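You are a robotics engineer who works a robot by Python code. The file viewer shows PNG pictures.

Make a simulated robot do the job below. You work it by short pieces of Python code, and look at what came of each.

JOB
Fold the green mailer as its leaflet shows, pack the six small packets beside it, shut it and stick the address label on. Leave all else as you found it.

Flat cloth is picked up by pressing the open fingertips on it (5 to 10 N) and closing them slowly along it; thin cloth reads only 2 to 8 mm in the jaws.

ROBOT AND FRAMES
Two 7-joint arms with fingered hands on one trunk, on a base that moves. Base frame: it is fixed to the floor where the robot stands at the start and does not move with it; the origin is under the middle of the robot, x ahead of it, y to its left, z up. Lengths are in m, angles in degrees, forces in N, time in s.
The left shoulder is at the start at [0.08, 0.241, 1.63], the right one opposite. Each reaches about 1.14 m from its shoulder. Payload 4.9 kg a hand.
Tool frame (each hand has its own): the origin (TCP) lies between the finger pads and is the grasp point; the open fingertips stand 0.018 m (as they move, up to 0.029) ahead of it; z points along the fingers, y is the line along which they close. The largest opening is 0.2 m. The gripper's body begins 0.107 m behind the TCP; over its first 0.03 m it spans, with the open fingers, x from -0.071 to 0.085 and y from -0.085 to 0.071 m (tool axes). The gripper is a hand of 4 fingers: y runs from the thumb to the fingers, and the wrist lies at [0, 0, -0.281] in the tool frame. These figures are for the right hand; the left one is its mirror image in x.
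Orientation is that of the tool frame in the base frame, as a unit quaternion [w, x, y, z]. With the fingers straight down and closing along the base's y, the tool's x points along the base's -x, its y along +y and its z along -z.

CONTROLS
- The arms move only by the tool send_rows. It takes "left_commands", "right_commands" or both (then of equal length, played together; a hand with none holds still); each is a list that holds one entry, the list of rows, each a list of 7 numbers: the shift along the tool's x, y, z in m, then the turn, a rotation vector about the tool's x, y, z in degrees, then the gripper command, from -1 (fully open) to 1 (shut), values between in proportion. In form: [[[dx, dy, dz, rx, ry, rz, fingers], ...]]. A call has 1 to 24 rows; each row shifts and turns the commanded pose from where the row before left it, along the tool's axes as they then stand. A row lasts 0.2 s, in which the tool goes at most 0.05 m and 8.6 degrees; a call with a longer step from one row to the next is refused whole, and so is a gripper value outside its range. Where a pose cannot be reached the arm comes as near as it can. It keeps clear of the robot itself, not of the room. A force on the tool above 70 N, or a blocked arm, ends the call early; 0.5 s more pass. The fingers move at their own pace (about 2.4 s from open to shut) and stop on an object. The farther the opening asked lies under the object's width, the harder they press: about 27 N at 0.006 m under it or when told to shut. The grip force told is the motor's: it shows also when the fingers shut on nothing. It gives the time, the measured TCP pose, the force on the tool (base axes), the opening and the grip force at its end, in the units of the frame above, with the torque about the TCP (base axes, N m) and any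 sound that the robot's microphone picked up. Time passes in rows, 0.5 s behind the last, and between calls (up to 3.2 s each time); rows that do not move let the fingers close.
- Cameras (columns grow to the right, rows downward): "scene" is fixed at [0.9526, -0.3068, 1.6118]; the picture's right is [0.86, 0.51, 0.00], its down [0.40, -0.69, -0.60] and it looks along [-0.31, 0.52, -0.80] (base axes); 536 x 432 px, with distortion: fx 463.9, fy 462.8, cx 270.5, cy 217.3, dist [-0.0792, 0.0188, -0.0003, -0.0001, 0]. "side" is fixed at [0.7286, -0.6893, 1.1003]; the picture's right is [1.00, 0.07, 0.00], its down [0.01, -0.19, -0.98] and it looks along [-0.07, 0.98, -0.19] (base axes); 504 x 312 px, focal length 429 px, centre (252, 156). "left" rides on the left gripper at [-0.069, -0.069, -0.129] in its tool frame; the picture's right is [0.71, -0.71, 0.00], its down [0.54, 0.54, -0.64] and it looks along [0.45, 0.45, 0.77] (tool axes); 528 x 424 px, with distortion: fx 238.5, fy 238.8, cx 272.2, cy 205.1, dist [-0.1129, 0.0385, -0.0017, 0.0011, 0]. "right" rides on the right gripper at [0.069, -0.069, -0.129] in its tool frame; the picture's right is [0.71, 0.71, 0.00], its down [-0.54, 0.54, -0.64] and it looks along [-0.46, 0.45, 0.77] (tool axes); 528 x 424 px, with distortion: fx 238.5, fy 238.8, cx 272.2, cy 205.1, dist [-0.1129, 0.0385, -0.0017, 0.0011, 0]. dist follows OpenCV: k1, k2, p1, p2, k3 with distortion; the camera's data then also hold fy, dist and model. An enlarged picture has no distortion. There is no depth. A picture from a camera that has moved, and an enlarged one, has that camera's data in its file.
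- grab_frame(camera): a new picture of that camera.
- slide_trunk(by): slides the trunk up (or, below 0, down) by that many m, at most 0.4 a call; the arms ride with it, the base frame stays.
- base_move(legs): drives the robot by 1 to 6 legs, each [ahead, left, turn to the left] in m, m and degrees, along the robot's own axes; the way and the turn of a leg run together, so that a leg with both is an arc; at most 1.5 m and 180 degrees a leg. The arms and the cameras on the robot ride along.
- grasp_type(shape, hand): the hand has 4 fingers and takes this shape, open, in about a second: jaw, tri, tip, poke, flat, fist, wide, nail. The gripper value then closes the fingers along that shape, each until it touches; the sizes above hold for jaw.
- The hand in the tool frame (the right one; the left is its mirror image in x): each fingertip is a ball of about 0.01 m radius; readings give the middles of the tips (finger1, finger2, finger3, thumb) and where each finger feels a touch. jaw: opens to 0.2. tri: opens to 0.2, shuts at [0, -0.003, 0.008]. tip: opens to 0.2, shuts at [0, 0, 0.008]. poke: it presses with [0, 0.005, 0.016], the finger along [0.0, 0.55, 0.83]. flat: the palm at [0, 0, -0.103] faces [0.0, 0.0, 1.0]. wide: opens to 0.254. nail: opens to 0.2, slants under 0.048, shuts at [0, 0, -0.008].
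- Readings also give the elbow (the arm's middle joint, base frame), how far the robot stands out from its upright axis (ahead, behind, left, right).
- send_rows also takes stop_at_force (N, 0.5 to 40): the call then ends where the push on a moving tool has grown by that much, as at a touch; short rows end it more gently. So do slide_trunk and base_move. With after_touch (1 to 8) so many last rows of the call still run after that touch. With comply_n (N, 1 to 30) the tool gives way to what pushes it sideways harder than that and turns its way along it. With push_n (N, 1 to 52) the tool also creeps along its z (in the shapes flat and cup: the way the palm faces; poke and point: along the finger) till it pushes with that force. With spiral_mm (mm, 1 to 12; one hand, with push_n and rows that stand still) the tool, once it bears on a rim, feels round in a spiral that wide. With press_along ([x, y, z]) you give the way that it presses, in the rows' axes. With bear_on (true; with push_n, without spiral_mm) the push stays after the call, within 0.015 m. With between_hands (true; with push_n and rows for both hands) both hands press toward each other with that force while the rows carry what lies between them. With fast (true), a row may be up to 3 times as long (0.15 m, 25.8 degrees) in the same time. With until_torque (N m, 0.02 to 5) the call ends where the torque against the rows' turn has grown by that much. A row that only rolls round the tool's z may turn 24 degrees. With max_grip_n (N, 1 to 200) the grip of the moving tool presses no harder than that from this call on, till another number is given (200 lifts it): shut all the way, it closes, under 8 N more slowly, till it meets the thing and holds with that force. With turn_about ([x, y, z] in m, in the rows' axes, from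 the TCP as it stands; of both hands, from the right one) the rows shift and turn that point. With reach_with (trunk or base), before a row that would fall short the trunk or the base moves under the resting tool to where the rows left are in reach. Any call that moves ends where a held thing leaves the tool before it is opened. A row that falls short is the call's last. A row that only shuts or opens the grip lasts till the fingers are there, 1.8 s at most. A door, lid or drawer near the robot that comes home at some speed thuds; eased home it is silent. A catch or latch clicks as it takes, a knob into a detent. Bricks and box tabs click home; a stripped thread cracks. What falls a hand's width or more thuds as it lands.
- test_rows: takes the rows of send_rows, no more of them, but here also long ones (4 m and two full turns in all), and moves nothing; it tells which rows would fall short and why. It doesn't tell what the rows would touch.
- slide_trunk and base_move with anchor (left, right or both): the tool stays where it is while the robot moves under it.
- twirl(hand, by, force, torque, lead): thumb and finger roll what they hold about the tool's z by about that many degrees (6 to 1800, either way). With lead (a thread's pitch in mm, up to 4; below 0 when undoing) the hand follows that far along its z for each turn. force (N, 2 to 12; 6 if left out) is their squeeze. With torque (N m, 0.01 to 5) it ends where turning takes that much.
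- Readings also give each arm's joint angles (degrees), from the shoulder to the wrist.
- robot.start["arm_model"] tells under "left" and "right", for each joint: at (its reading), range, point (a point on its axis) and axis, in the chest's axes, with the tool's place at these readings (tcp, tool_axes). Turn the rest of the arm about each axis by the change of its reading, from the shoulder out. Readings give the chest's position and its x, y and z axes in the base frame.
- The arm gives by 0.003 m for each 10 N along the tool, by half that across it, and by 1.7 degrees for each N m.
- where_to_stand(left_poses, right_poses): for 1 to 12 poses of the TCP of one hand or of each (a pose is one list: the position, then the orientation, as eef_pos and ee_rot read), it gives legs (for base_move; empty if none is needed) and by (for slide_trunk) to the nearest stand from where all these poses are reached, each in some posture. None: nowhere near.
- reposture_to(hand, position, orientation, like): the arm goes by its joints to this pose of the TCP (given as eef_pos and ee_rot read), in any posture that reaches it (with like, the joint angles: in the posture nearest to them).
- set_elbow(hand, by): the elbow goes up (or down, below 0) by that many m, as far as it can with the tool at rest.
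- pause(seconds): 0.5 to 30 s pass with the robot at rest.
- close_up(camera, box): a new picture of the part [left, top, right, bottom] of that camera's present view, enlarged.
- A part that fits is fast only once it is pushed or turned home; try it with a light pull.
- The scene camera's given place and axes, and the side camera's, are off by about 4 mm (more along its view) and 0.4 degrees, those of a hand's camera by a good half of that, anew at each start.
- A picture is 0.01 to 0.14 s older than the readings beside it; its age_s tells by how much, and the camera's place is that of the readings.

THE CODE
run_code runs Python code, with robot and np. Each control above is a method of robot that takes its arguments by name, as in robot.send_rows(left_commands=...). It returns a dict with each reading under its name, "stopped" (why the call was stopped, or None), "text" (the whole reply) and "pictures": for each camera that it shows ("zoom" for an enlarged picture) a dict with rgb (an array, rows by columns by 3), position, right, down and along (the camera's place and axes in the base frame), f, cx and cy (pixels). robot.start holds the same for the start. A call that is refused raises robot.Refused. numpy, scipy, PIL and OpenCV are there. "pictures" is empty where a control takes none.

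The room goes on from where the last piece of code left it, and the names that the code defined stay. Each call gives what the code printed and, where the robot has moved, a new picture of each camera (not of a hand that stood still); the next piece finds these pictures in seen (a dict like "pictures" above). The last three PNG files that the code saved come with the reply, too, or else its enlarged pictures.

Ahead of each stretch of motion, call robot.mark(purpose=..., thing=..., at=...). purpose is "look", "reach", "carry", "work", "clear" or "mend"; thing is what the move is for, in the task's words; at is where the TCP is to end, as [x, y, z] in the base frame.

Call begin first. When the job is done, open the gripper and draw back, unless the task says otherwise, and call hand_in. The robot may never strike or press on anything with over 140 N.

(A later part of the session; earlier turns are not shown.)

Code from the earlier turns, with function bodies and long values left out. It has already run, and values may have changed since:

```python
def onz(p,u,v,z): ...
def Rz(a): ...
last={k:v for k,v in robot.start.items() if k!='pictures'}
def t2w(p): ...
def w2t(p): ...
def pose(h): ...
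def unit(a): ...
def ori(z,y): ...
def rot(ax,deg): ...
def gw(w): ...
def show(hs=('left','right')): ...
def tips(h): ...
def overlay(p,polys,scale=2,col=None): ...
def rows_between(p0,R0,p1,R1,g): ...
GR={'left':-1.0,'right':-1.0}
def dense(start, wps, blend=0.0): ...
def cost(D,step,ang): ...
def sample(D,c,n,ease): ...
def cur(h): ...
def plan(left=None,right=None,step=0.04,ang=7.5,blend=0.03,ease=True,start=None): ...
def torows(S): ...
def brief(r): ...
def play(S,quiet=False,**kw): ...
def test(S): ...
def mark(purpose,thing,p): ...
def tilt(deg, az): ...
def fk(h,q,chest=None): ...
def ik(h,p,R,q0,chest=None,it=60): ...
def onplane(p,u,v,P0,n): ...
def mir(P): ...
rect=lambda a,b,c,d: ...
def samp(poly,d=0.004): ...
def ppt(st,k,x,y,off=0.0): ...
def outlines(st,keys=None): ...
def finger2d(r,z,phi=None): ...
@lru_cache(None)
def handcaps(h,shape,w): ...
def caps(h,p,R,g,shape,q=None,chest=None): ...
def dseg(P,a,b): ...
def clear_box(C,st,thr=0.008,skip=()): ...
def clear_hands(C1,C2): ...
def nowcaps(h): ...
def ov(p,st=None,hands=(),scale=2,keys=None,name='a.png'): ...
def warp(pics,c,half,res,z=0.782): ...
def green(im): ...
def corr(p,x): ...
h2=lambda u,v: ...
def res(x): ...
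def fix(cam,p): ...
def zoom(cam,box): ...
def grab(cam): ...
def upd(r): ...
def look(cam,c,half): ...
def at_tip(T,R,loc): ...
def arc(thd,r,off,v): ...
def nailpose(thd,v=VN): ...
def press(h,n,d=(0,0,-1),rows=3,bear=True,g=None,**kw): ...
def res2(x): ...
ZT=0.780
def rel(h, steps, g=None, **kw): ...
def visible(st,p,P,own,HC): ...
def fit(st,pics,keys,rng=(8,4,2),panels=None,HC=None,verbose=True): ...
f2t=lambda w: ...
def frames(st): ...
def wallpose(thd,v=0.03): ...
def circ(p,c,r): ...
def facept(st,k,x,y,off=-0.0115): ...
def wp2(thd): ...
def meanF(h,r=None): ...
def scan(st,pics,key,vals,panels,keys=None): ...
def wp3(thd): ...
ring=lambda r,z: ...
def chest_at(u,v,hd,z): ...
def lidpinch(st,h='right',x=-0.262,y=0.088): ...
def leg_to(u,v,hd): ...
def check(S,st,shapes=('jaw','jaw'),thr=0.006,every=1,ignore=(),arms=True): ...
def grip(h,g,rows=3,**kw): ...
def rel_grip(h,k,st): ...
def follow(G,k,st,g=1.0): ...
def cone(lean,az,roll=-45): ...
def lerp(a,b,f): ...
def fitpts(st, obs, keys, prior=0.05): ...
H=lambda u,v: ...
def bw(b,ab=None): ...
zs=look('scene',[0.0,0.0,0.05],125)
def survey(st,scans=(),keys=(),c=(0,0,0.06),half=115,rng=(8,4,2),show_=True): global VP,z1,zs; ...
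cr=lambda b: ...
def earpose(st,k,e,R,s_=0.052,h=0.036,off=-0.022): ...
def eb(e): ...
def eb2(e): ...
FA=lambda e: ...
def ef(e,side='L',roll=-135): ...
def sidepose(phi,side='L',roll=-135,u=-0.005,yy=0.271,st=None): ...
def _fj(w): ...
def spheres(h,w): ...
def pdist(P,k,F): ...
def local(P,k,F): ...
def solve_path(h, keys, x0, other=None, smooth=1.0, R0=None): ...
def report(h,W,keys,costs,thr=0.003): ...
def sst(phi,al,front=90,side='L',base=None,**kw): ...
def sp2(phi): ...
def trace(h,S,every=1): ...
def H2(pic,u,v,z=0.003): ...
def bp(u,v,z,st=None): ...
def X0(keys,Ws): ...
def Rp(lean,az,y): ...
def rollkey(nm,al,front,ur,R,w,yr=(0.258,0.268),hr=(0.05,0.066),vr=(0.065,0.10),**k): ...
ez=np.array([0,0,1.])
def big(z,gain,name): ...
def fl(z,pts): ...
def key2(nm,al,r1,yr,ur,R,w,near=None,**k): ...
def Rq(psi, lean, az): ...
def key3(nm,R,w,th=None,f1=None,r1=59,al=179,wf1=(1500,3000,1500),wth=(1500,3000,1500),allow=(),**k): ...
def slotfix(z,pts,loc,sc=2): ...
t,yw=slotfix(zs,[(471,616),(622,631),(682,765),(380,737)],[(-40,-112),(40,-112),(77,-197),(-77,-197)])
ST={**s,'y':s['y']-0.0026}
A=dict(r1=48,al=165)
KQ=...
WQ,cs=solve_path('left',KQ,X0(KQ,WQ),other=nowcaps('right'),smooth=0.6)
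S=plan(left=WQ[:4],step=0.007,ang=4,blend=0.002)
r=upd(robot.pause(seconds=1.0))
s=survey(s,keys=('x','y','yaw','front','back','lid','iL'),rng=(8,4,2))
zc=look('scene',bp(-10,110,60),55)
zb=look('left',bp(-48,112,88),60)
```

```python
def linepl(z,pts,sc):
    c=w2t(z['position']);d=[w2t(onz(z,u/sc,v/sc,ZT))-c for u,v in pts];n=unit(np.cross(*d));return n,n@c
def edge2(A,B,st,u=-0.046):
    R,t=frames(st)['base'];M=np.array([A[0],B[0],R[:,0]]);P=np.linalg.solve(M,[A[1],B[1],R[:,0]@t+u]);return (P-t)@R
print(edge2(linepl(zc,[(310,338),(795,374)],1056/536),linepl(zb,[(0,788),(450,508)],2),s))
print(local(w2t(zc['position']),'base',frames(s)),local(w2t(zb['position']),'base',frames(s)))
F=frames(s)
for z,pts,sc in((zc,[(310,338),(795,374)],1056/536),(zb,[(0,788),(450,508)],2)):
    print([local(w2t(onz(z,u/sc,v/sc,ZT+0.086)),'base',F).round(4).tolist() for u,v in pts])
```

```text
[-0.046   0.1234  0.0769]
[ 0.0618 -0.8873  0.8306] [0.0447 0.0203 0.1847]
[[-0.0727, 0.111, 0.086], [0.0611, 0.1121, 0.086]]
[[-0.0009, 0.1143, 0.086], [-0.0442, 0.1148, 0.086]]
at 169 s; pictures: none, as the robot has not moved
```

```python
ST={**s};Rb=Rz(np.radians(ST['yaw']))
def two_tip(h,ia,A,ib,B,keepaxis=None):
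    # smallest rigid move that takes tip ia to A and points the line to tip ib toward B
    p,R=pose(h);T=tips(h);d0=unit(T[ib]-T[ia]);d1=unit(B-A);ax=np.cross(d0,d1);Q=rot(ax,np.degrees(np.arcsin(np.linalg.norm(ax))))
    return A+Q@(p-T[ia]),Q@R,GR[h]
w1=two_tip('left',3,bp(-46,110.6,85),0,bp(27,99,47))
S=plan(left=[w1],step=0.002,ang=1.5);trace('left',S);test(S)
mark('work','top of the left inner wall',w1[0])
r=play(S,stop_at_force=30);show();print(last['left_fingertips'],last['left_wrist_torque']);print(local(tips('left'),'base',frames(ST)))
zc=look('scene',bp(-10,110,45),45);big(zc,1.5,'b.png')
zb=look('left',bp(-40,110,3),30);big(zb,2.0,'c.png')
```

```text
0 [[-47, 110, 99], [22, 93, 50], [46, 176, 56], [-23, 192, 105]] phi_th 101 r 98 w 0.102
1 [[-47, 110, 98], [23, 94, 50], [46, 176, 56], [-23, 193, 104]] phi_th 102 r 97 w 0.102
2 [[-47, 110, 96], [24, 95, 49], [46, 177, 56], [-24, 193, 102]] phi_th 102 r 94 w 0.102
3 [[-47, 110, 93], [25, 95, 48], [46, 179, 56], [-26, 193, 101]] phi_th 102 r 92 w 0.102
4 [[-47, 110, 91], [26, 96, 48], [46, 180, 56], [-27, 193, 99]] phi_th 103 r 90 w 0.102
5 [[-47, 110, 89], [27, 97, 47], [46, 181, 56], [-28, 193, 98]] phi_th 103 r 88 w 0.102
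6 [[-47, 110, 87], [28, 98, 47], [46, 182, 56], [-29, 194, 96]] phi_th 103 r 86 w 0.102
7 [[-47, 110, 86], [29, 99, 46], [46, 183, 56], [-30, 194, 95]] phi_th 103 r 84 w 0.102
every row is in reach
left fingertips at the last pose, as now bent (base frame): [[0.544, 0.592, 0.827], [0.527, 0.675, 0.837], [0.454, 0.657, 0.875], [0.47, 0.574, 0.866]]
t 170.9 stopped: None | left_touch: [[-0.054, 0.0037, 0.0103], -, -, [0.0019, -0.0593, 0.0149]] | right_touch: [-, -, [-0.0107, -0.0021, 0.0068], [0.006, -0.0144, 0.0023]] | left joints allow a turn about the tool's z of: [270.0, -80.0]
left p [0.0085 0.1827 0.0814] z [-0.45  0.16 -0.88] y [ 0.73  0.63 -0.26] F [-0.7 -5.   8.9] w 0.1021 gf 0.0 jaw
   q [41.2, 60.4, -106.1, 92.9, 77.1, -99.6, 96.6] elbow [-0.097  0.462  0.44 ]
right p [-0.0558 -0.0506  0.1208] z [ 0.02  0.95 -0.3 ] y [ 0.78 -0.2  -0.59] F [-1.3  1.2  7.9] w 0.0253 gf 26.9 jaw
   q [-22.9, -14.2, 27.4, 105.3, 79.0, -93.1, 40.1] elbow [-0.475 -0.288  0.226]
[[-0.0602, -0.0009, 0.0077], [0.0004, 0.0599, 0.008], [0.0606, 0.0, 0.0089], [-0.0001, -0.062, 0.0088]] [-0.48, 0.32, 0.02]
[[ 0.0269  0.0982  0.0506]
 [ 0.0447  0.1818  0.0588]
 [-0.0297  0.1939  0.098 ]
 [-0.0485  0.1096  0.09  ]]
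at 171 s; pictures: scene, left, side, b.png, c.png
```

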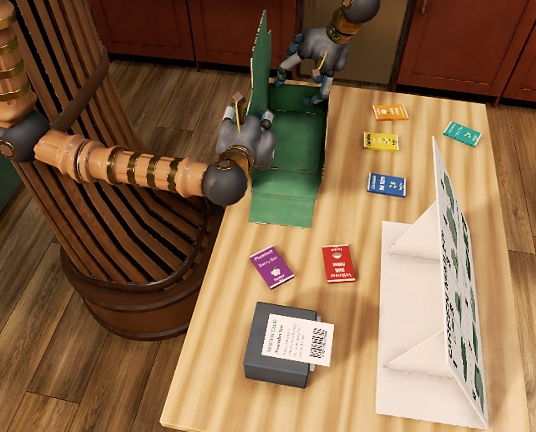

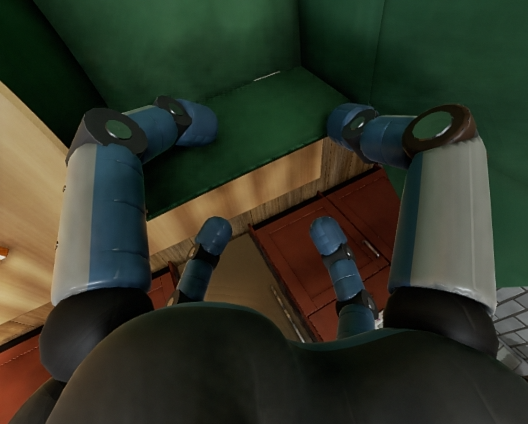

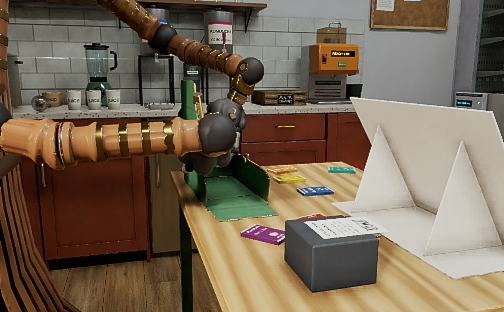

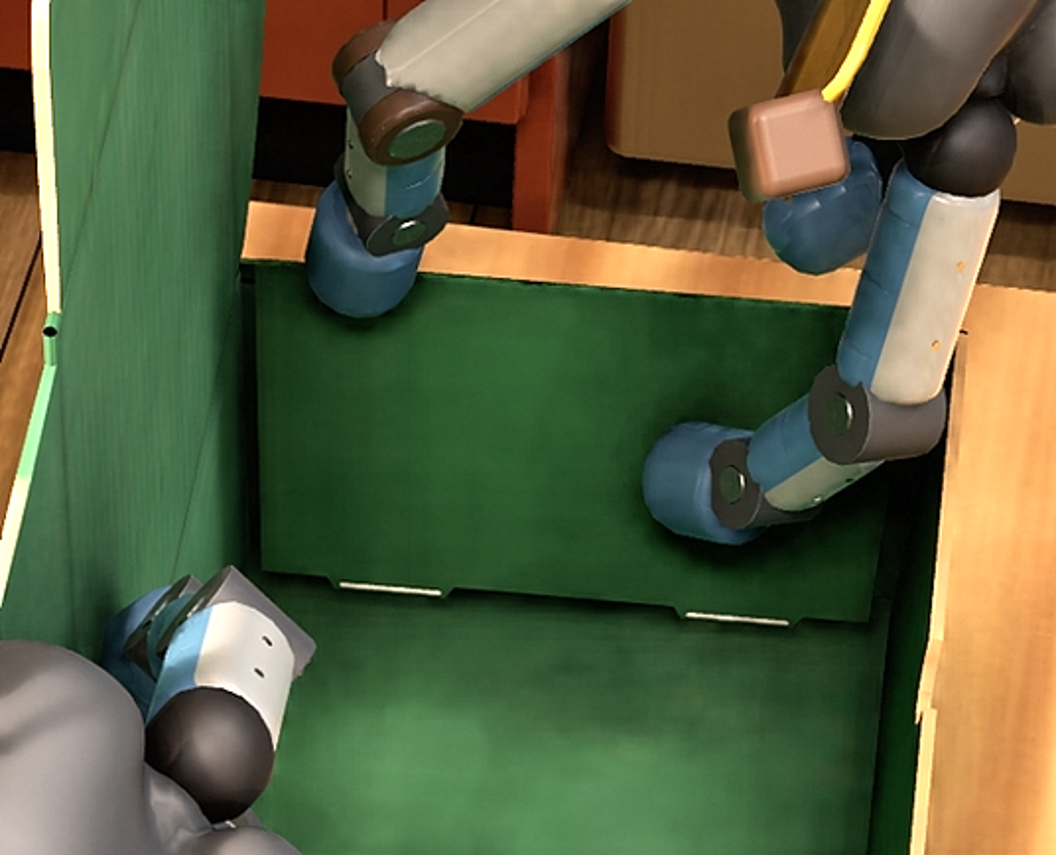

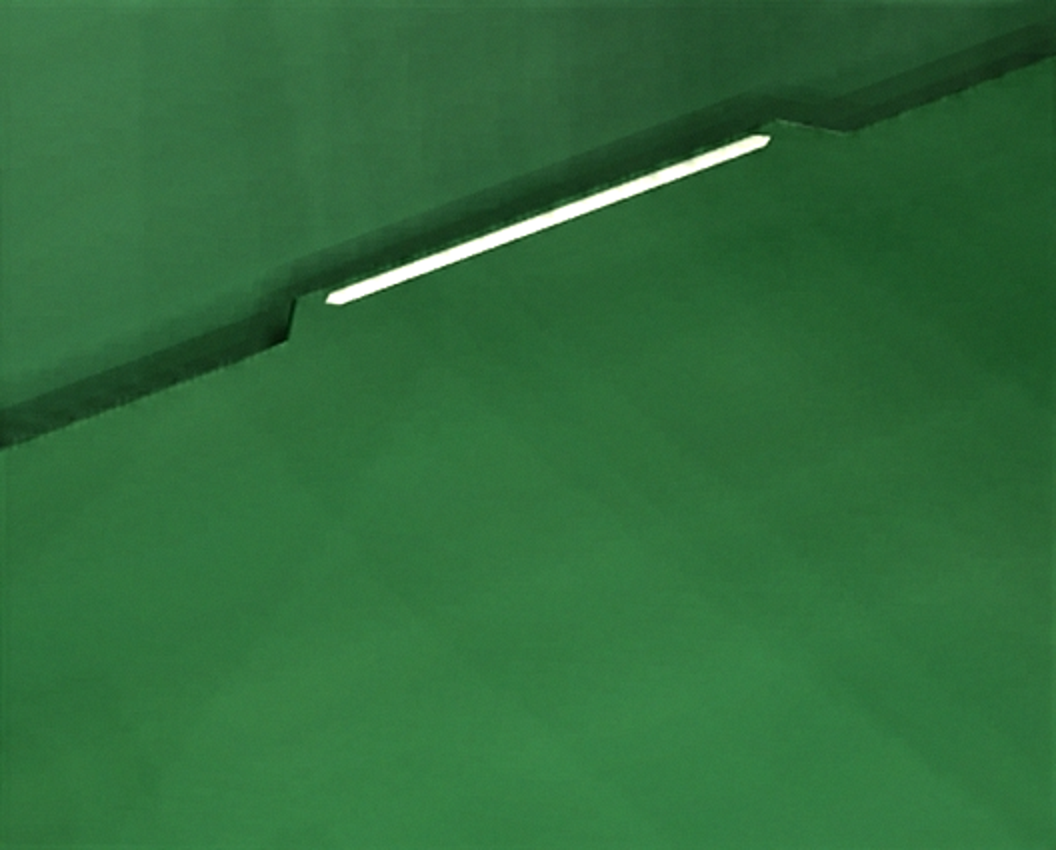

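```python
def touchpts(h,st):
    p,R=pose(h);T=tips(h);F=frames(st);txt=[l for l in last['text'].split('\n') if l.startswith(h+'_touch')]
    if not txt:return
    L=eval(txt[0].split(':',1)[1].replace('-,','None,').replace('-]','None]'))
    for n,t,c in zip(('f1','f2','f3','th'),L,T):
        if t is not None: P=local(p+R@np.array(t),'base',F);print(' ',n,'touch',(P*1000).round(1),'from centre',((P-local(c,'base',F))*1000).round(1))
# offsets: commanded pose lies about (0,+1,-4) mm from the measured one
off=w1[0]-pose('left')[0];offR=w1[1]@pose('left')[1].T
wa=two_tip('left',3,bp(-47,112,98),0,bp(26,99,51));wb=two_tip('left',3,bp(-47,117,97),0,bp(26,99.5,51));wc=two_tip('left',3,bp(-47,114,82),0,bp(28,101,46))
S=plan(left=[wa,wb,wc],step=0.003,ang=2,blend=0.001,start={'left':w1});trace('left',S);test(S)
mark('work','top of the left inner wall',wc[0])
r=play(S,stop_at_force=35);show();print(last['left_fingertips'],last['left_wrist_torque']);print(local(tips('left'),'base',frames(ST)));touchpts('left',ST)
zc=look('scene',bp(-10,110,45),45);big(zc,1.5,'b.png')
zb=look('left',bp(-40,110,3),30);big(zb,2.0,'c.png')
```

```text
0 [[-47, 110, 86], [29, 99, 46], [46, 183, 56], [-30, 194, 95]] phi_th 103 r 84 w 0.102
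1 [[-47, 110, 87], [28, 99, 47], [46, 183, 56], [-29, 194, 97]] phi_th 103 r 86 w 0.102
2 [[-46, 111, 91], [27, 99, 48], [46, 183, 57], [-28, 195, 100]] phi_th 102 r 90 w 0.102
3 [[-46, 112, 95], [26, 99, 50], [46, 183, 58], [-27, 195, 103]] phi_th 101 r 93 w 0.102
4 [[-46, 113, 98], [25, 99, 51], [45, 183, 58], [-26, 196, 105]] phi_th 100 r 97 w 0.102
5 [[-46, 116, 98], [25, 100, 51], [47, 183, 57], [-23, 199, 104]] phi_th 98 r 96 w 0.102
6 [[-46, 117, 96], [25, 100, 51], [49, 183, 56], [-22, 200, 101]] phi_th 97 r 95 w 0.102
7 [[-46, 116, 92], [27, 100, 49], [49, 183, 55], [-24, 199, 98]] phi_th 98 r 91 w 0.102
8 [[-46, 116, 88], [28, 100, 47], [49, 184, 54], [-25, 199, 95]] phi_th 99 r 87 w 0.102
9 [[-46, 115, 84], [30, 101, 45], [49, 184, 53], [-26, 198, 92]] phi_th 100 r 83 w 0.102
10 [[-46, 115, 82], [30, 101, 45], [49, 184, 53], [-27, 198, 90]] phi_th 101 r 81 w 0.102
every row is in reach
left fingertips at the last pose, as now bent (base frame): [[0.543, 0.594, 0.826], [0.53, 0.678, 0.834], [0.455, 0.662, 0.87], [0.468, 0.577, 0.864]]
t 173.4 stopped: None | left_touch: [[-0.0514, 0.0036, 0.0094], -, -, [-0.0011, -0.0662, 0.017]] | right_touch: [-, -, [-0.0099, -0.002, 0.0068], [0.0038, -0.0144, 0.0038]] | left joints allow a turn about the tool's z of: [270.0, -80.0]
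left p [0.0111 0.1855 0.0829] z [-0.45  0.14 -0.88] y [ 0.74  0.61 -0.28] F [-1.  -3.2 15. ] w 0.0992 gf 5.7 jaw
   q [41.4, 63.3, -108.7, 93.4, 79.8, -95.7, 94.7] elbow [-0.09   0.471  0.454]
right p [-0.0551 -0.0494  0.1204] z [ 0.02  0.95 -0.3 ] y [ 0.78 -0.2  -0.59] F [-0.5  1.9  7.3] w 0.0249 gf 27.0 jaw
   q [-22.9, -14.2, 27.4, 105.4, 79.0, -93.1, 40.1] elbow [-0.475 -0.288  0.226]
[[-0.0563, 0.0003, 0.0073], [-0.0002, 0.0506, 0.0067], [0.05, -0.0001, 0.0056], [0.0005, -0.0628, 0.0072]] [-0.94, 0.58, -0.1]
[[ 0.028   0.1031  0.0553]
 [ 0.0419  0.1768  0.0627]
 [-0.0198  0.1886  0.0967]
 [-0.0467  0.1134  0.0943]]
  f1 touch [ 27.4 109.3  54.3] from centre [-0.6  6.2 -0.9]
  th touch [-52.9 111.8  86. ] from centre [-6.2 -1.6 -8.3]
at 173 s; pictures: scene, left, side, b.png, c.png
```

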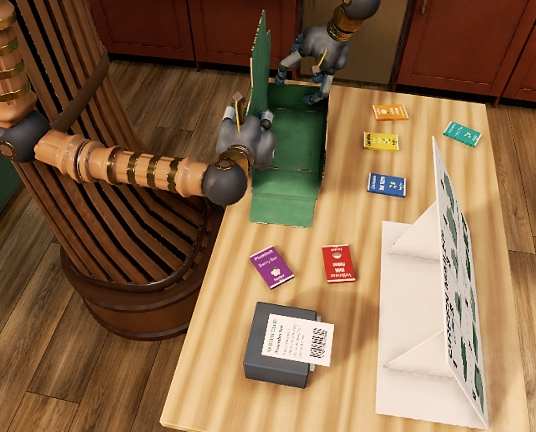

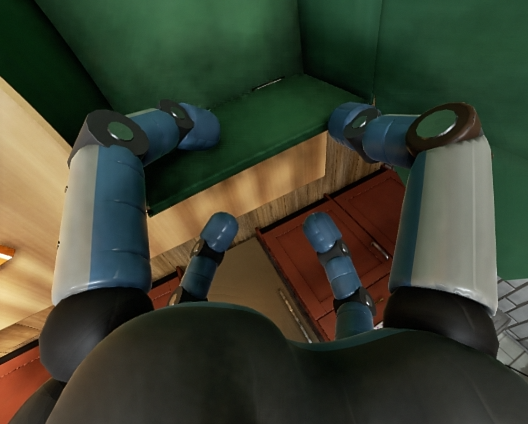

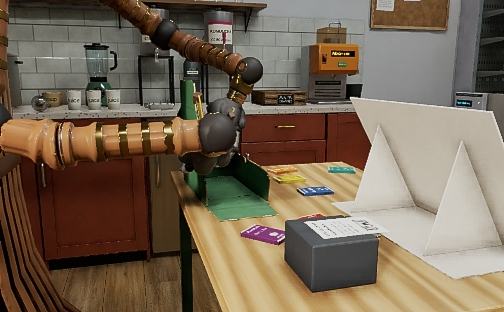

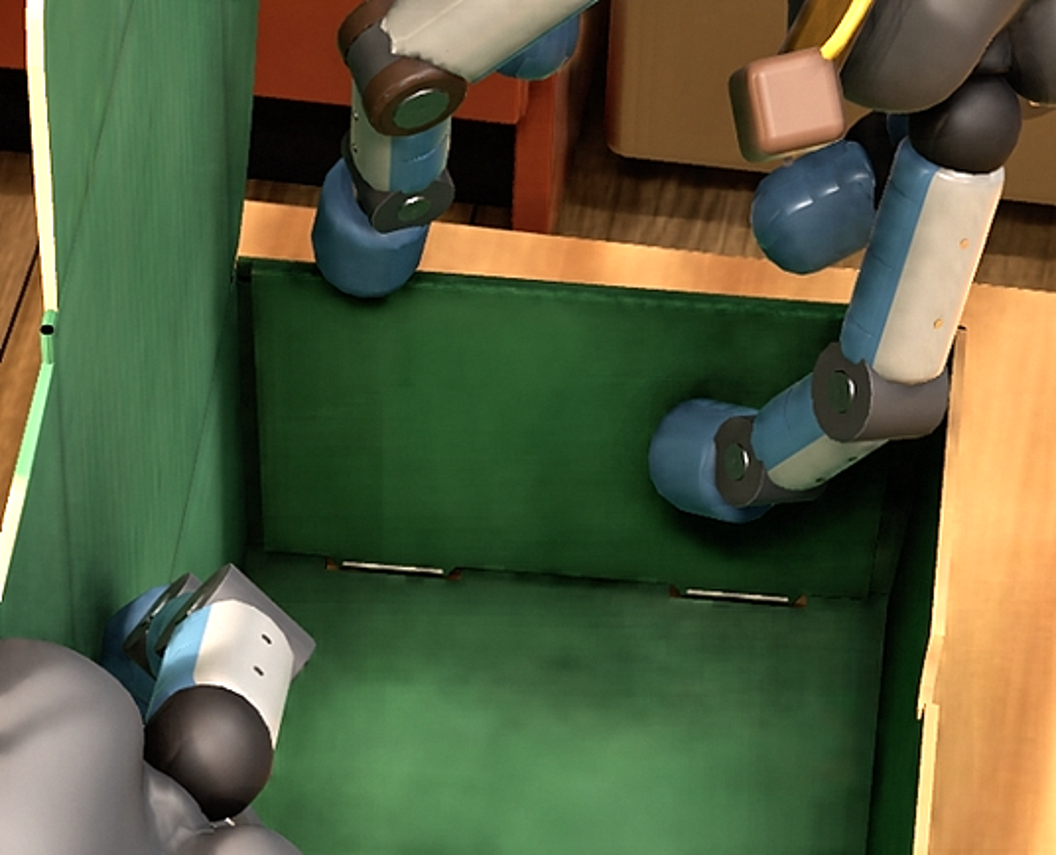

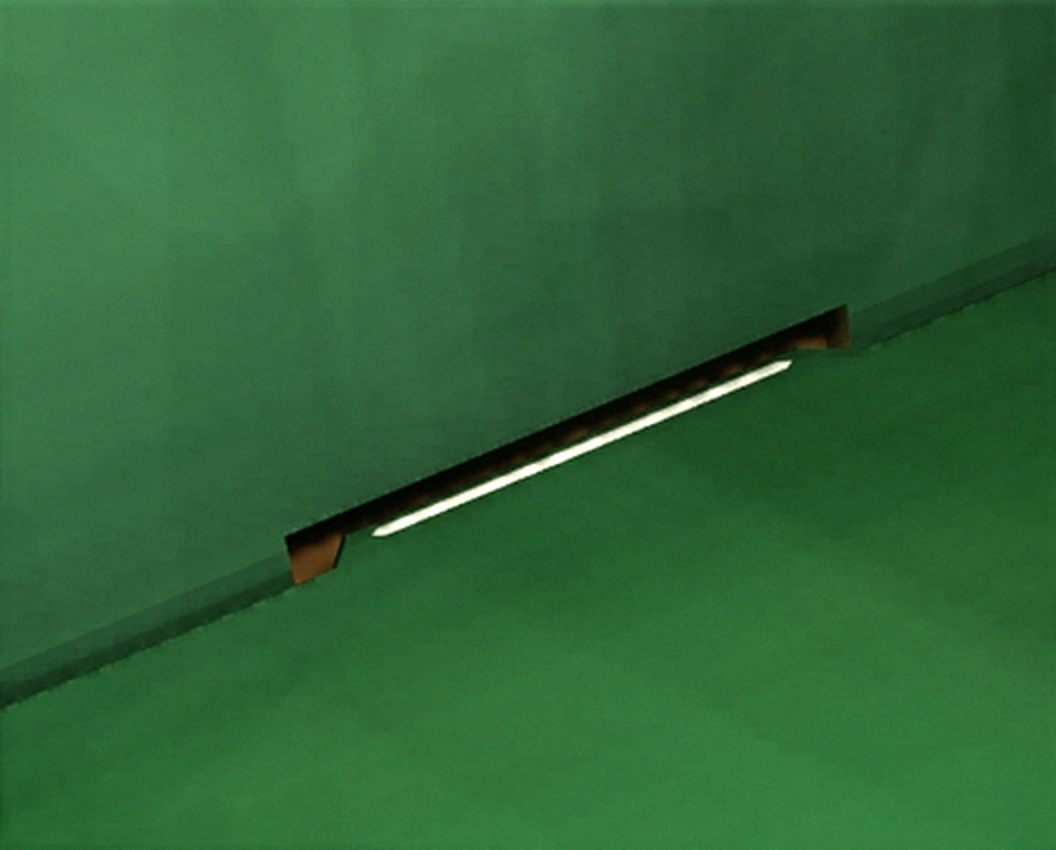

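```python
mark('work','top of the left inner wall',pose('left')[0]-0.004*ez)
r=press('left',32,rows=6,bear=False);show(['left']);print(last['left_fingertips'],last['left_wrist_torque']);print(local(tips('left'),'base',frames(ST)));touchpts('left',ST)
zc=look('scene',bp(-10,110,45),45);big(zc,1.5,'b.png')
zb=look('left',bp(-40,110,3),30);big(zb,2.0,'c.png')
```

```text
t 175.1 stopped: None | left_mean force: [1.1, -0.71, 25.74] | left_touch: [[-0.0494, 0.0028, 0.0093], -, -, [-0.0012, -0.0682, 0.0171]] | right_mean force: [-1.21, 1.0, 6.77] | right_touch: [-, -, [-0.0111, -0.0023, 0.0075], [0.0044, -0.0147, 0.0038]] | left joints allow a turn about the tool's z of: [260.0, -80.0] | heard: click, click
left p [0.0111 0.1852 0.0768] z [-0.47  0.12 -0.88] y [ 0.74  0.6  -0.31] F [ 2.2 -0.4 28.6] w 0.1016 gf 0.6 jaw
   q [41.2, 62.7, -108.3, 91.6, 80.6, -95.7, 92.7] elbow [-0.094  0.467  0.454]
[[-0.056, -0.0015, 0.0062], [-0.0005, 0.0529, 0.0083], [0.0526, 0.0004, 0.0078], [0.0005, -0.0653, 0.0074]] [-1.63, 1.12, 0.01]
[[ 0.0265  0.1015  0.0511]
 [ 0.0425  0.1775  0.0531]
 [-0.0214  0.1912  0.0893]
 [-0.0484  0.1118  0.0906]]
  f1 touch [ 25.4 109.7  49.5] from centre [-1.1  8.2 -1.6]
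  th touch [-54.3 110.2  82.3] from centre [-5.9 -1.6 -8.2]
at 175 s; pictures: scene, left, side, b.png, c.png
```

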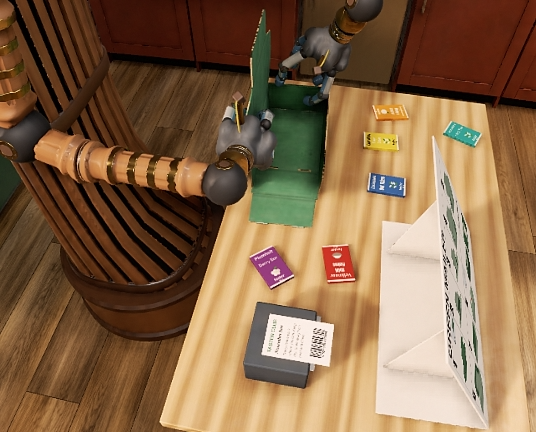

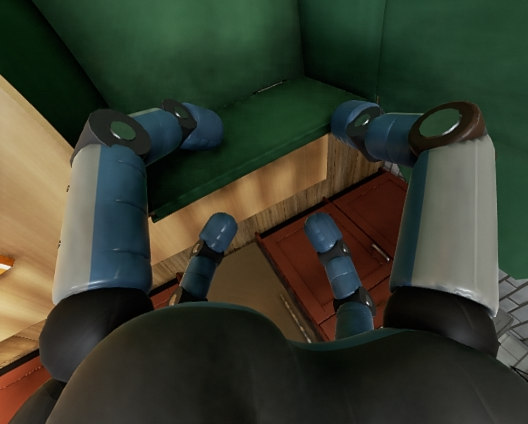

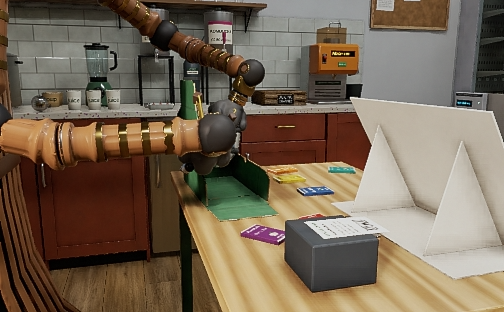

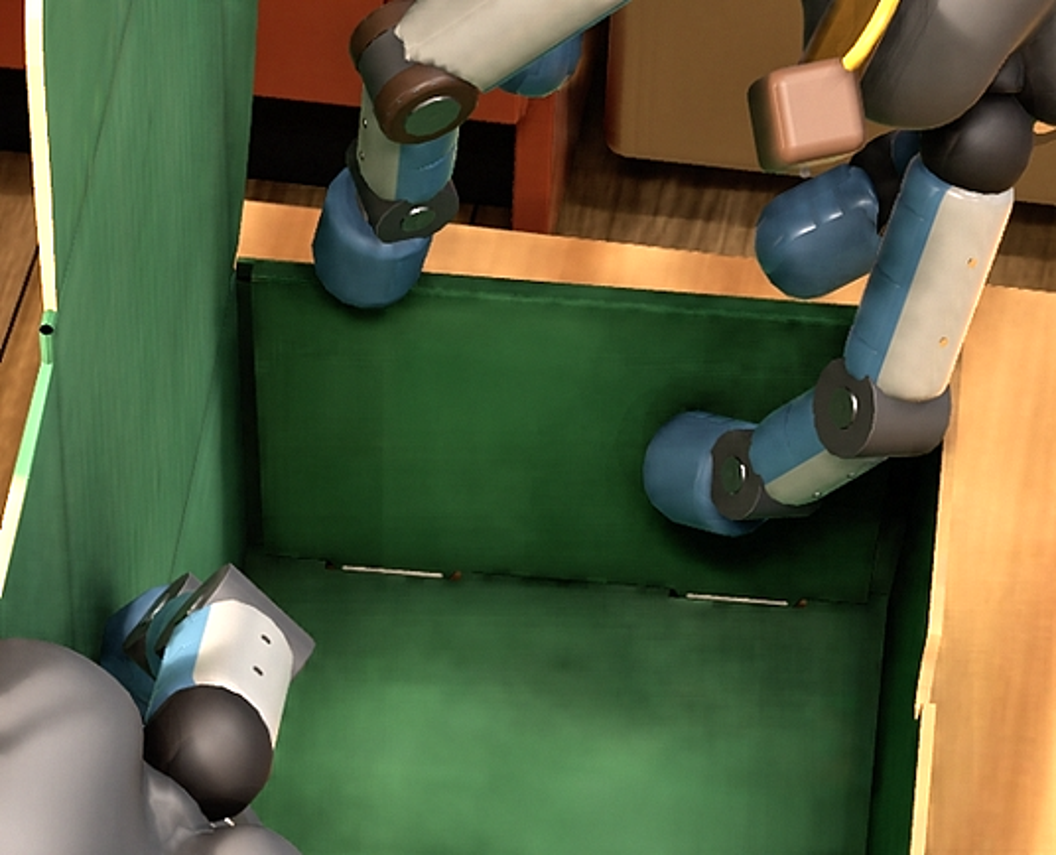

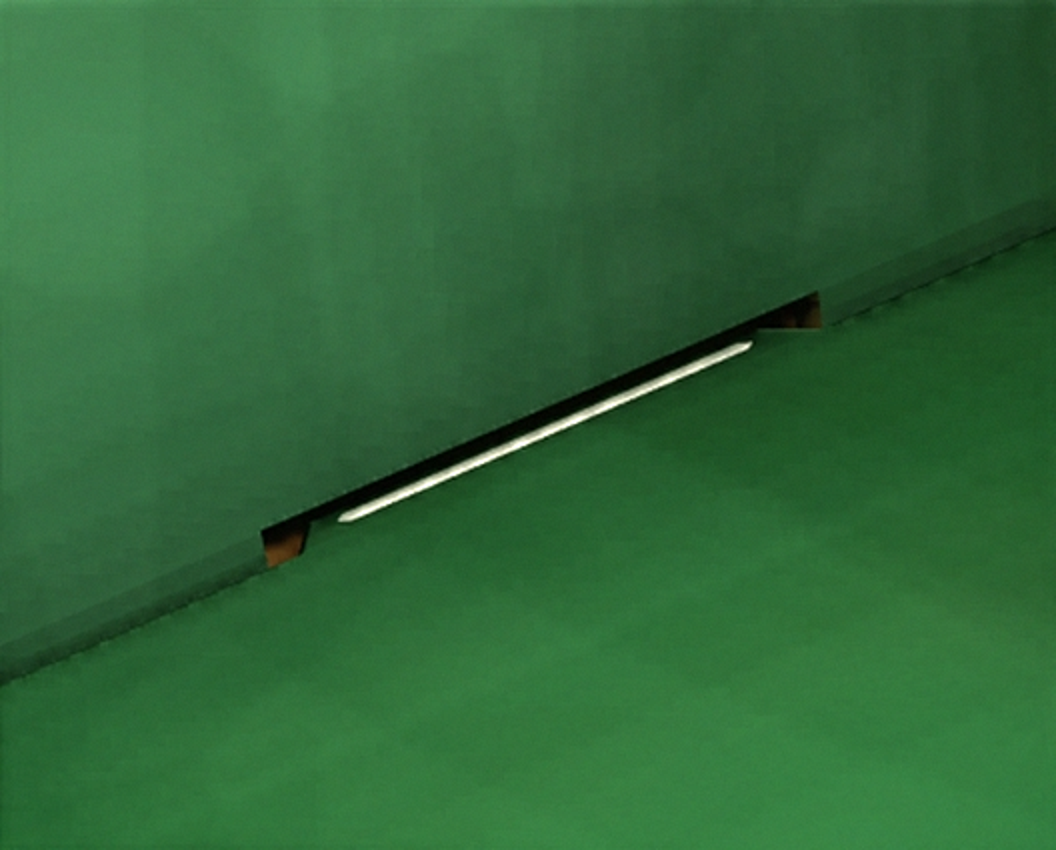

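```python
s=survey({**s,'sL':90,'rL':88,'iL':92,'eFL':90,'eBL':90},keys=('x','y','yaw','front','back','lid'),rng=(6,3,2))
ST={**s};Rb=Rz(np.radians(ST['yaw']))
G=rel_grip('right','lid',ST);print(G[0],G[1].round(2))
def lidhold(lam,x,off,y=None,turn=0.75,w=0.05):
    st={**ST,'lid':lam};p=ppt(st,'lid',x,G[0][1]-0.006 if y is None else y,off)
    return p,rot(Rb@[0,1,0],(lam-ST['lid'])*turn)@pose('right')[1],gw(w)
WL=[lidhold(0,G[0][0]-0.015,-0.002,w=0.045),lidhold(-3,-0.255,-0.008),lidhold(-20,-0.268,-0.016),lidhold(-38,-0.268,-0.016),lidhold(-56,-0.268,-0.014)]
WL2=[lidhold(-38,-0.268,-0.016),lidhold(-15,-0.262,-0.012),lidhold(-2,-0.25,-0.002,y=-0.125)]
for w,l in zip(WL+WL2,(0,-3,-20,-38,-56,-38,-15,-2)): report('right',[w],[dict(st={**ST,'lid':l},name=str(l))],[0],thr=0.004)
S=plan(right=WL+WL2,step=0.02,ang=7,blend=0.008);print(len(S['right']));test(S)
```

```text
{'x': 13.1, 'y': 39.1, 'yaw': 3.6, 'front': 84.7, 'back': 88.6, 'lid': -0.0} n 1193 med 0.59
[-0.1958 -0.0839  0.0076] [[-0.73  0.61  0.31]
 [ 0.19 -0.25  0.95]
 [ 0.66  0.75  0.07]]
0 c0.0 lean 72 az -91 w 0.045 ik 0.000 q6 -94 q7 42 tips [[-106, -74, 152], [-61, -76, 157], [-57, -91, 114], [-102, -88, 109]] {}
-3 c0.0 lean 72 az -92 w 0.050 ik 0.000 q6 -94 q7 45 tips [[-121, -73, 196], [-72, -76, 203], [-66, -91, 157], [-115, -89, 149]] {}
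-20 c0.0 lean 74 az -96 w 0.050 ik 0.000 q6 -87 q7 31 tips [[-165, -73, 190], [-118, -76, 208], [-102, -91, 164], [-148, -89, 146]] {'f1d:lid': 3, 'f1e:lid': -2, 'f1t:lid': -2, 'f2d:lid': 2, 'f2e:lid': -3, 'f2t:lid': -3, 'f1d:tuck': 4, 'f2d:dR': 2, 'f2e:dR': 2}
-38 c0.0 lean 77 az -99 w 0.050 ik 0.000 q6 -81 q7 11 tips [[-194, -73, 161], [-153, -76, 189], [-127, -91, 150], [-168, -89, 121]] {'f1e:lid': 0, 'f1t:lid': 0, 'f2d:lid': -1, 'f2e:lid': -5, 'f2t:lid': -5, 'f2d:dR': 0, 'f2e:dR': 1}
-56 c0.0 lean 80 az -102 w 0.050 ik 0.000 q6 -78 q7 -10 tips [[-212, -73, 125], [-179, -76, 162], [-145, -91, 130], [-178, -89, 93]] {'f1e:lid': 3, 'f1t:lid': 3, 'f2d:lid': -1, 'f2e:lid': -5, 'f2t:lid': -5, 'f2m:dR': 3, 'f2d:dR': -1, 'f2e:dR': 1}
-38 c0.0 lean 77 az -99 w 0.050 ik 0.000 q6 -81 q7 11 tips [[-194, -73, 161], [-153, -76, 189], [-127, -91, 150], [-168, -89, 121]] {'f1e:lid': 0, 'f1t:lid': 0, 'f2d:lid': -1, 'f2e:lid': -5, 'f2t:lid': -5, 'f2d:dR': 0, 'f2e:dR': 1}
-15 c0.0 lean 74 az -95 w 0.050 ik 0.000 q6 -89 q7 35 tips [[-149, -73, 192], [-102, -76, 207], [-89, -91, 161], [-136, -89, 147]] {'f1e:lid': 1, 'f1t:lid': 2, 'f2e:lid': 2, 'f2t:lid': 2}
-2 c0.0 lean 72 az -92 w 0.050 ik 0.000 q6 -100 q7 44 tips [[-113, -109, 192], [-64, -111, 198], [-58, -126, 152], [-107, -124, 145]] {}
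19
every row is in reach
right fingertips at the last pose, as now bent (base frame): [[0.523, 0.348, 0.957], [0.525, 0.343, 0.945], [0.51, 0.337, 0.942], [0.507, 0.341, 0.961]]
at 175 s; pictures: scene, side, a.png
```

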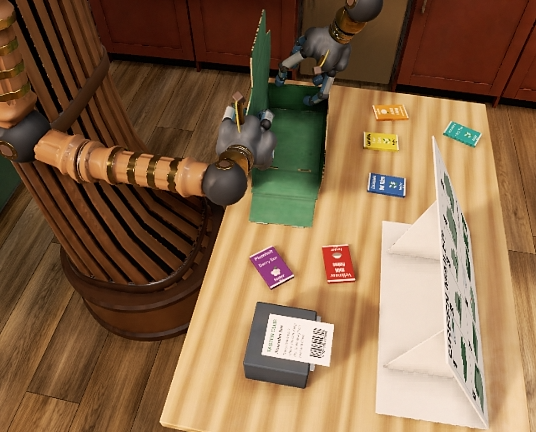

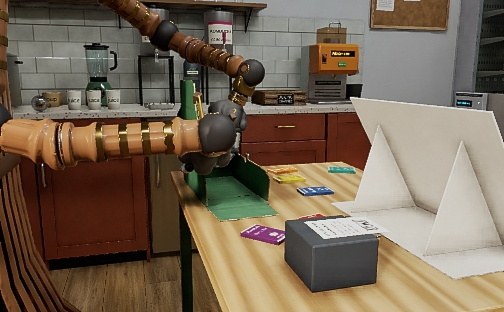

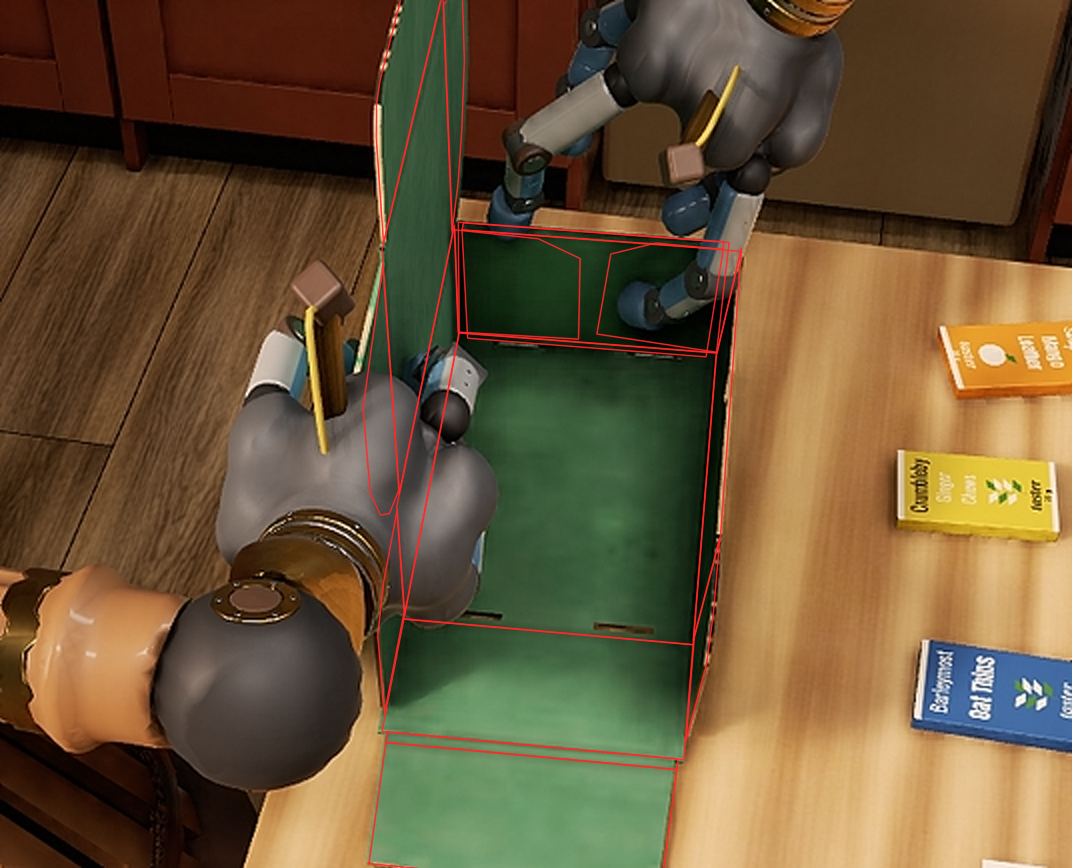

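```python
mark('work','hold the mailer by its left wall',pose('left')[0])
r=press('left',35,rows=3,bear=True)
pr,Rr=pose('right')
mark('clear','lid of the mailer',pr+[-0.004,0,0.006])
S=plan(right=[(pr+[-0.005,-0.003,0.006],Rr,gw(0.05))],step=0.002)
play(S);r=grip('right',gw(0.05),rows=2);r=upd(robot.pause(seconds=1.0));brief(r);show();print(last['right_fingertips'])
s=survey(s,scans=[('lid',np.arange(-8,16,1.0),['lid','dL','dR','tuck'])],keys=('x','y','yaw','front','back','lid'),rng=(6,3,2))
```

```text
t 176.2 stopped: None | left_mean force: [1.61, -0.08, 31.78] | left_still pressing with: 35 | left_touch: [[-0.0494, 0.0031, 0.009], -, -, [-0.0003, -0.0679, 0.0175]] | right_mean force: [-1.49, 1.14, 6.56] | right_touch: [-, -, [-0.0113, -0.0027, 0.0064], [0.0039, -0.0148, 0.0032]] | left joints allow a turn about the tool's z of: [260.0, -80.0]
t 179.1 stopped: None | left_still pressing with: 35 | left_touch: [[-0.0491, 0.0032, 0.0096], -, -, [-0.0001, -0.068, 0.0155]] | right joints allow a turn about the tool's z of: [130.0, -210.0]
t 180.1 stopped: None | left_mean force: [2.01, 1.04, 34.66] | left_still pressing with: 35 | left_touch: [[-0.0491, 0.0029, 0.0099], -, -, [0.0002, -0.0674, 0.016]] | right_mean force: [-0.08, -0.26, -0.06] | right joints allow a turn about the tool's z of: [130.0, -210.0]
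t 181.1 stopped: None | left_mean force: [2.2, 1.03, 34.37] | left_still pressing with: 35 | left_touch: [[-0.0488, 0.0039, 0.0085], -, -, [0.0004, -0.0689, 0.0152]] | right_mean force: [-0.15, -0.16, 0.0]
left p [0.0128 0.1855 0.0745] z [-0.48  0.12 -0.87] y [ 0.73  0.6  -0.32] F [ 1.7  0.8 35.1] w 0.1032 gf 4.8 jaw
   q [41.1, 62.4, -108.1, 90.7, 81.0, -95.7, 91.8] elbow [-0.095  0.466  0.45 ]
right p [-0.0593 -0.0538  0.1243] z [ 0.03  0.95 -0.31] y [ 0.79 -0.21 -0.58] F [0.6 0.1 0. ] w 0.0499 gf 0.1 jaw
   q [-22.6, -15.1, 27.4, 106.7, 79.1, -92.9, 40.2] elbow [-0.481 -0.289  0.225]
[[0.0341, 0.0003, 0.0083], [-0.0006, 0.0355, 0.0075], [-0.034, -0.0015, 0.0072], [0.0004, -0.0343, 0.0072]]
lid best -3.0 score 0.088 median 0.061
{'x': 12.7, 'y': 39.6, 'yaw': 3.6, 'front': 84.6, 'back': 86.9, 'lid': -0.2} n 1238 med 0.68
at 181 s; pictures: scene, right, side, a.png
```

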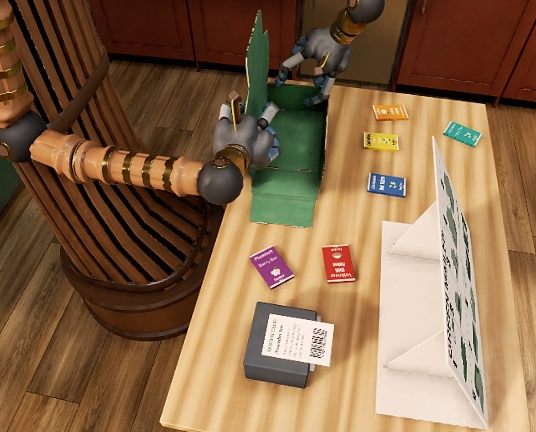

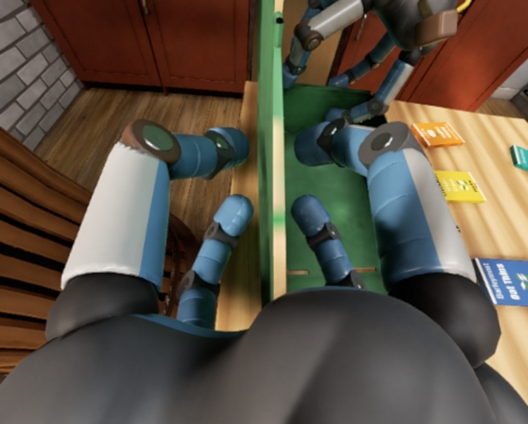

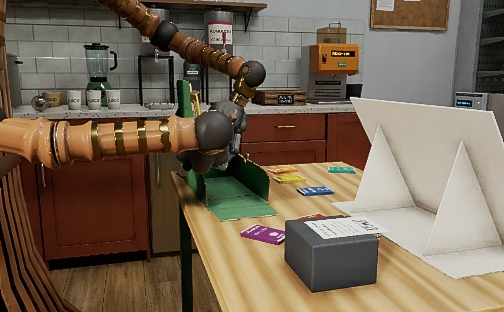

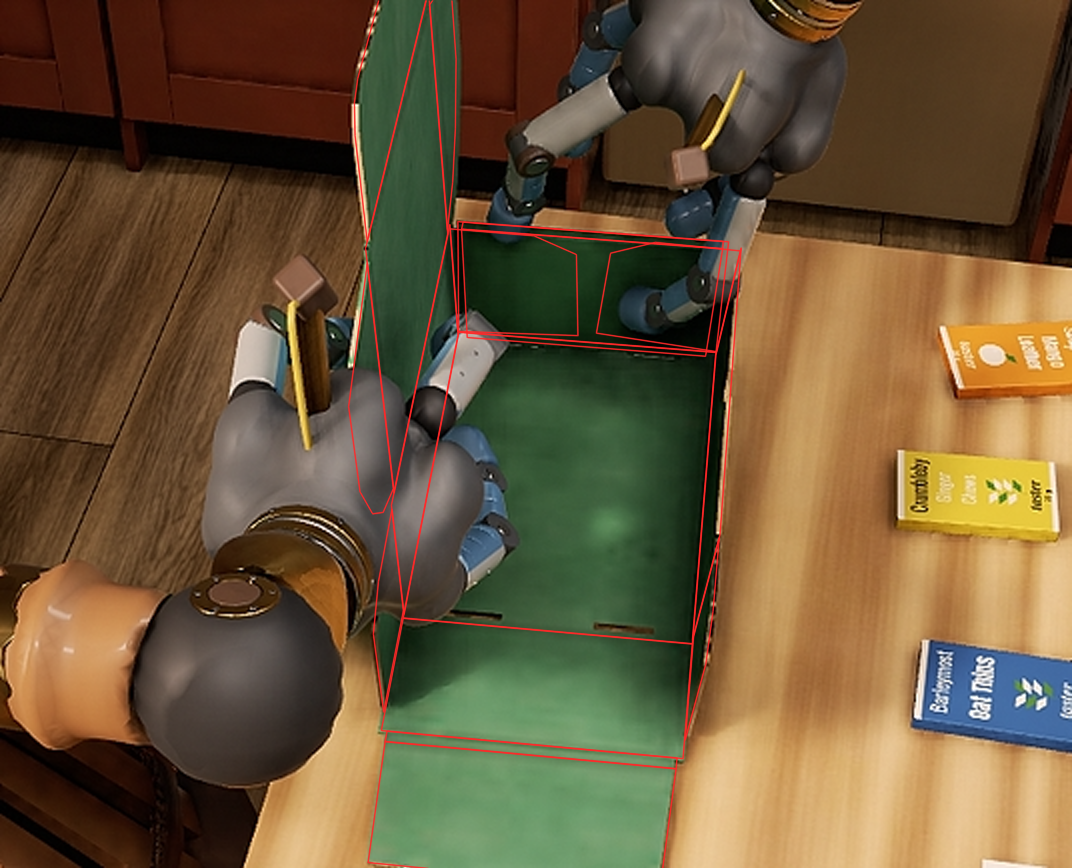

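```python
ST={**s};Rb=Rz(np.radians(ST['yaw']))
def ebR(e):
    R=Rb@cone(np.interp(e,[0,135,170],[58,55,48]),-np.interp(e,[0,60,135,170],[100,88,72,54]),135)
    p,R,g=earpose(ST,'eBR',max(e,0),R,off=np.interp(e,[0,60,100],[-0.025,-0.021,-0.0175]),h=0.034)
    return p,R,g
def efR(e):
    R=Rb@cone(np.interp(e,[0,90,170],[54,50,40]),-np.interp(e,[0,90,170],[88,96,116]),135)
    return earpose(ST,'eFR',max(e,0),R,off=np.interp(e,[0,60,100],[-0.025,-0.021,-0.0175]),h=0.036)
def ear_angle(w,k,st):
    P,rad,_=spheres('right',0.1*(1-w[2]));P=P@w[1].T+w[0];best=None
    for e in np.arange(0,181,1.0):
        F=frames({**st,k:e});d=pdist(P,k,F)-rad
        if d.min()<0: best=e
    return best
for f,k in((ebR,'eBR'),(efR,'eFR')):
    for e in(0,30,60,90,120,150,170):
        w=f(e);print('pushes to',ear_angle(w,k,ST),end=' ');report('right',[w],[dict(st={**ST,k:e,**({'eBR':87} if k=='eFR' else {})},name=k+str(e))],[0],thr=0.006);print('     ',clear_hands(caps('right',*w,'jaw'),nowcaps('left')))
```

```text
pushes to 11.0 eBR0 c0.0 lean 58 az -96 w 0.000 ik 0.000 q6 -92 q7 43 tips [[-110, -162, 40], [-96, -165, 40], [-97, -172, 28], [-111, -169, 28]] {'f1m:eBR': -11, 'f1d:eBR': -4, 'f1e:eBR': 2, 'f1t:eBR': 6, 'f2m:eBR': -1, 'f2d:eBR': 0, 'f2e:eBR': 4}
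      (242, 'f1p/cam')
pushes to 36.0 eBR30 c0.0 lean 57 az -90 w 0.000 ik 0.000 q6 -101 q7 39 tips [[-80, -167, 42], [-65, -168, 42], [-66, -176, 30], [-80, -175, 30]] {'f1m:eBR': -8, 'f1d:eBR': -4, 'f1e:eBR': 0, 'f1t:eBR': 3}
      (228, 'f1p/cam')
pushes to 62.0 eBR60 c0.0 lean 57 az -84 w 0.000 ik 0.000 q6 -107 q7 36 tips [[-52, -156, 43], [-37, -155, 43], [-37, -163, 31], [-51, -163, 31]] {'f1m:eBR': -3, 'f1d:eBR': -1, 'f1e:eBR': 0, 'f1t:eBR': 2}
      (204, 'f1p/cam')
pushes to 89.0 eBR90 c0.0 lean 56 az -78 w 0.000 ik 0.000 q6 -111 q7 33 tips [[-34, -130, 44], [-20, -128, 44], [-19, -136, 32], [-33, -138, 32]] {'f1m:eBR': 4, 'f1d:eBR': 2, 'f1e:eBR': 1, 'f1t:eBR': 2, 'the:eBR': 3, 'tht:eBR': 4}
      (172, 'f1p/cam')
pushes to 121.0 eBR120 c0.0 lean 55 az -72 w 0.000 ik 0.000 q6 -113 q7 31 tips [[-33, -102, 44], [-19, -98, 44], [-17, -106, 33], [-31, -110, 33]] {'f1e:eBR': 4, 'f1t:eBR': 4, 'thm:eBR': 1, 'thd:eBR': 0, 'the:eBR': -1, 'tht:eBR': 0}
      (142, 'f1p/cam')
pushes to 161.0 eBR150 c0.0 lean 52 az -61 w 0.000 ik 0.000 q6 -114 q7 30 tips [[-46, -78, 43], [-33, -72, 43], [-29, -80, 32], [-42, -86, 32]] {'thp:lid': 6, 'f3e:eBR': 5, 'f3t:eBR': 5, 'thm:eBR': -7, 'thd:eBR': -5, 'the:eBR': -4, 'tht:eBR': -1, 'thp:dR': 5}
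      (116, 'f1p/cam')
pushes to 180.0 eBR170 c0.0 lean 48 az -50 w 0.000 ik 0.000 q6 -114 q7 29 tips [[-61, -67, 42], [-50, -59, 42], [-44, -67, 32], [-56, -75, 32]] {'thp:back': 5, 'thm:back': -4, 'thd:back': 0, 'the:back': 3, 'thp:lid': -6, 'thm:lid': -4, 'f3d:eBR': 5, 'f3e:eBR': 3, 'f3t:eBR': 4, 'thm:eBR': -11, 'thd:eBR': -8, 'the:eBR': -5, 'tht:eBR': -2, 'thp:dR': -5, 'thm:dR': 2}
      (99, 'f1p/cam')
pushes to 16.0 eFR0 c0.0 lean 54 az -84 w 0.000 ik 0.000 q6 -109 q7 28 tips [[98, -163, 41], [112, -163, 41], [112, -171, 29], [98, -171, 29]] {'f3m:eFR': -5, 'f3d:eFR': -2, 'f3e:eFR': 3, 'thm:eFR': -13, 'thd:eFR': -5, 'the:eFR': 1, 'tht:eFR': 6}
      (205, 'thp/cam')
pushes to 39.0 eFR30 c0.0 lean 53 az -87 w 0.000 ik 0.000 q6 -109 q7 32 tips [[67, -167, 44], [81, -167, 44], [81, -176, 32], [67, -176, 32]] {'f3d:eFR': 5, 'f3e:eFR': 6, 'thm:eFR': -11, 'thd:eFR': -6, 'the:eFR': -1, 'tht:eFR': 3}
      (204, 'thp/cam')
pushes to 64.0 eFR60 c0.0 lean 51 az -90 w 0.000 ik 0.000 q6 -105 q7 39 tips [[39, -154, 46], [53, -155, 46], [53, -164, 35], [39, -163, 35]] {'thm:eFR': -6, 'thd:eFR': -3, 'the:eFR': -1, 'tht:eFR': 2}
      (192, 'thp/cam')
pushes to 89.0 eFR90 c0.0 lean 50 az -92 w 0.000 ik 0.000 q6 -99 q7 45 tips [[22, -128, 48], [36, -130, 48], [35, -139, 37], [21, -137, 37]] {'f1d:eFR': 4, 'f1e:eFR': 2, 'f1t:eFR': 3, 'thm:eFR': 2, 'thd:eFR': 1, 'the:eFR': 0, 'tht:eFR': 2}
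      (169, 'f1p/cam')
pushes to 125.0 eFR120 c0.0 lean 46 az -100 w 0.000 ik 0.000 q6 -90 q7 57 tips [[21, -98, 47], [35, -101, 47], [33, -111, 37], [19, -107, 37]] {'f1m:eFR': -3, 'f1d:eFR': -3, 'f1e:eFR': -2, 'f1t:eFR': 0, 'thd:eFR': 5, 'the:eFR': 3, 'tht:eFR': 4, 'f3m:eBR': -4, 'f3d:eBR': 2}
      (133, 'cam/cam')
pushes to 165.0 eFR150 c0.0 lean 43 az -107 w 0.000 ik 0.000 q6 -83 q7 69 tips [[35, -71, 46], [48, -76, 46], [44, -86, 36], [31, -81, 36]] {'f1m:eFR': -11, 'f1d:eFR': -8, 'f1e:eFR': -5, 'f1t:eFR': -2, 'f2e:eFR': 5, 'f2t:eFR': 5, 'f3p:eBR': -10, 'f3m:eBR': -11}
      (95, 'cam/cam')
pushes to 180.0 eFR170 c0.0 lean 40 az -112 w 0.000 ik 0.000 q6 -80 q7 76 tips [[50, -59, 44], [63, -65, 44], [58, -75, 35], [46, -69, 35]] {'f1m:front': -8, 'f1d:front': -1, 'f1e:front': 3, 'f2m:front': 5, 'f1m:eFR': -14, 'f1d:eFR': -10, 'f1e:eFR': -6, 'f1t:eFR': -2, 'f2m:eFR': 2, 'f2d:eFR': 2, 'f2e:eFR': 1, 'f2t:eFR': 3, 'f3p:eBR': -13}
      (74, 'cam/cam')
at 181 s; pictures: none, as the robot has not moved
```

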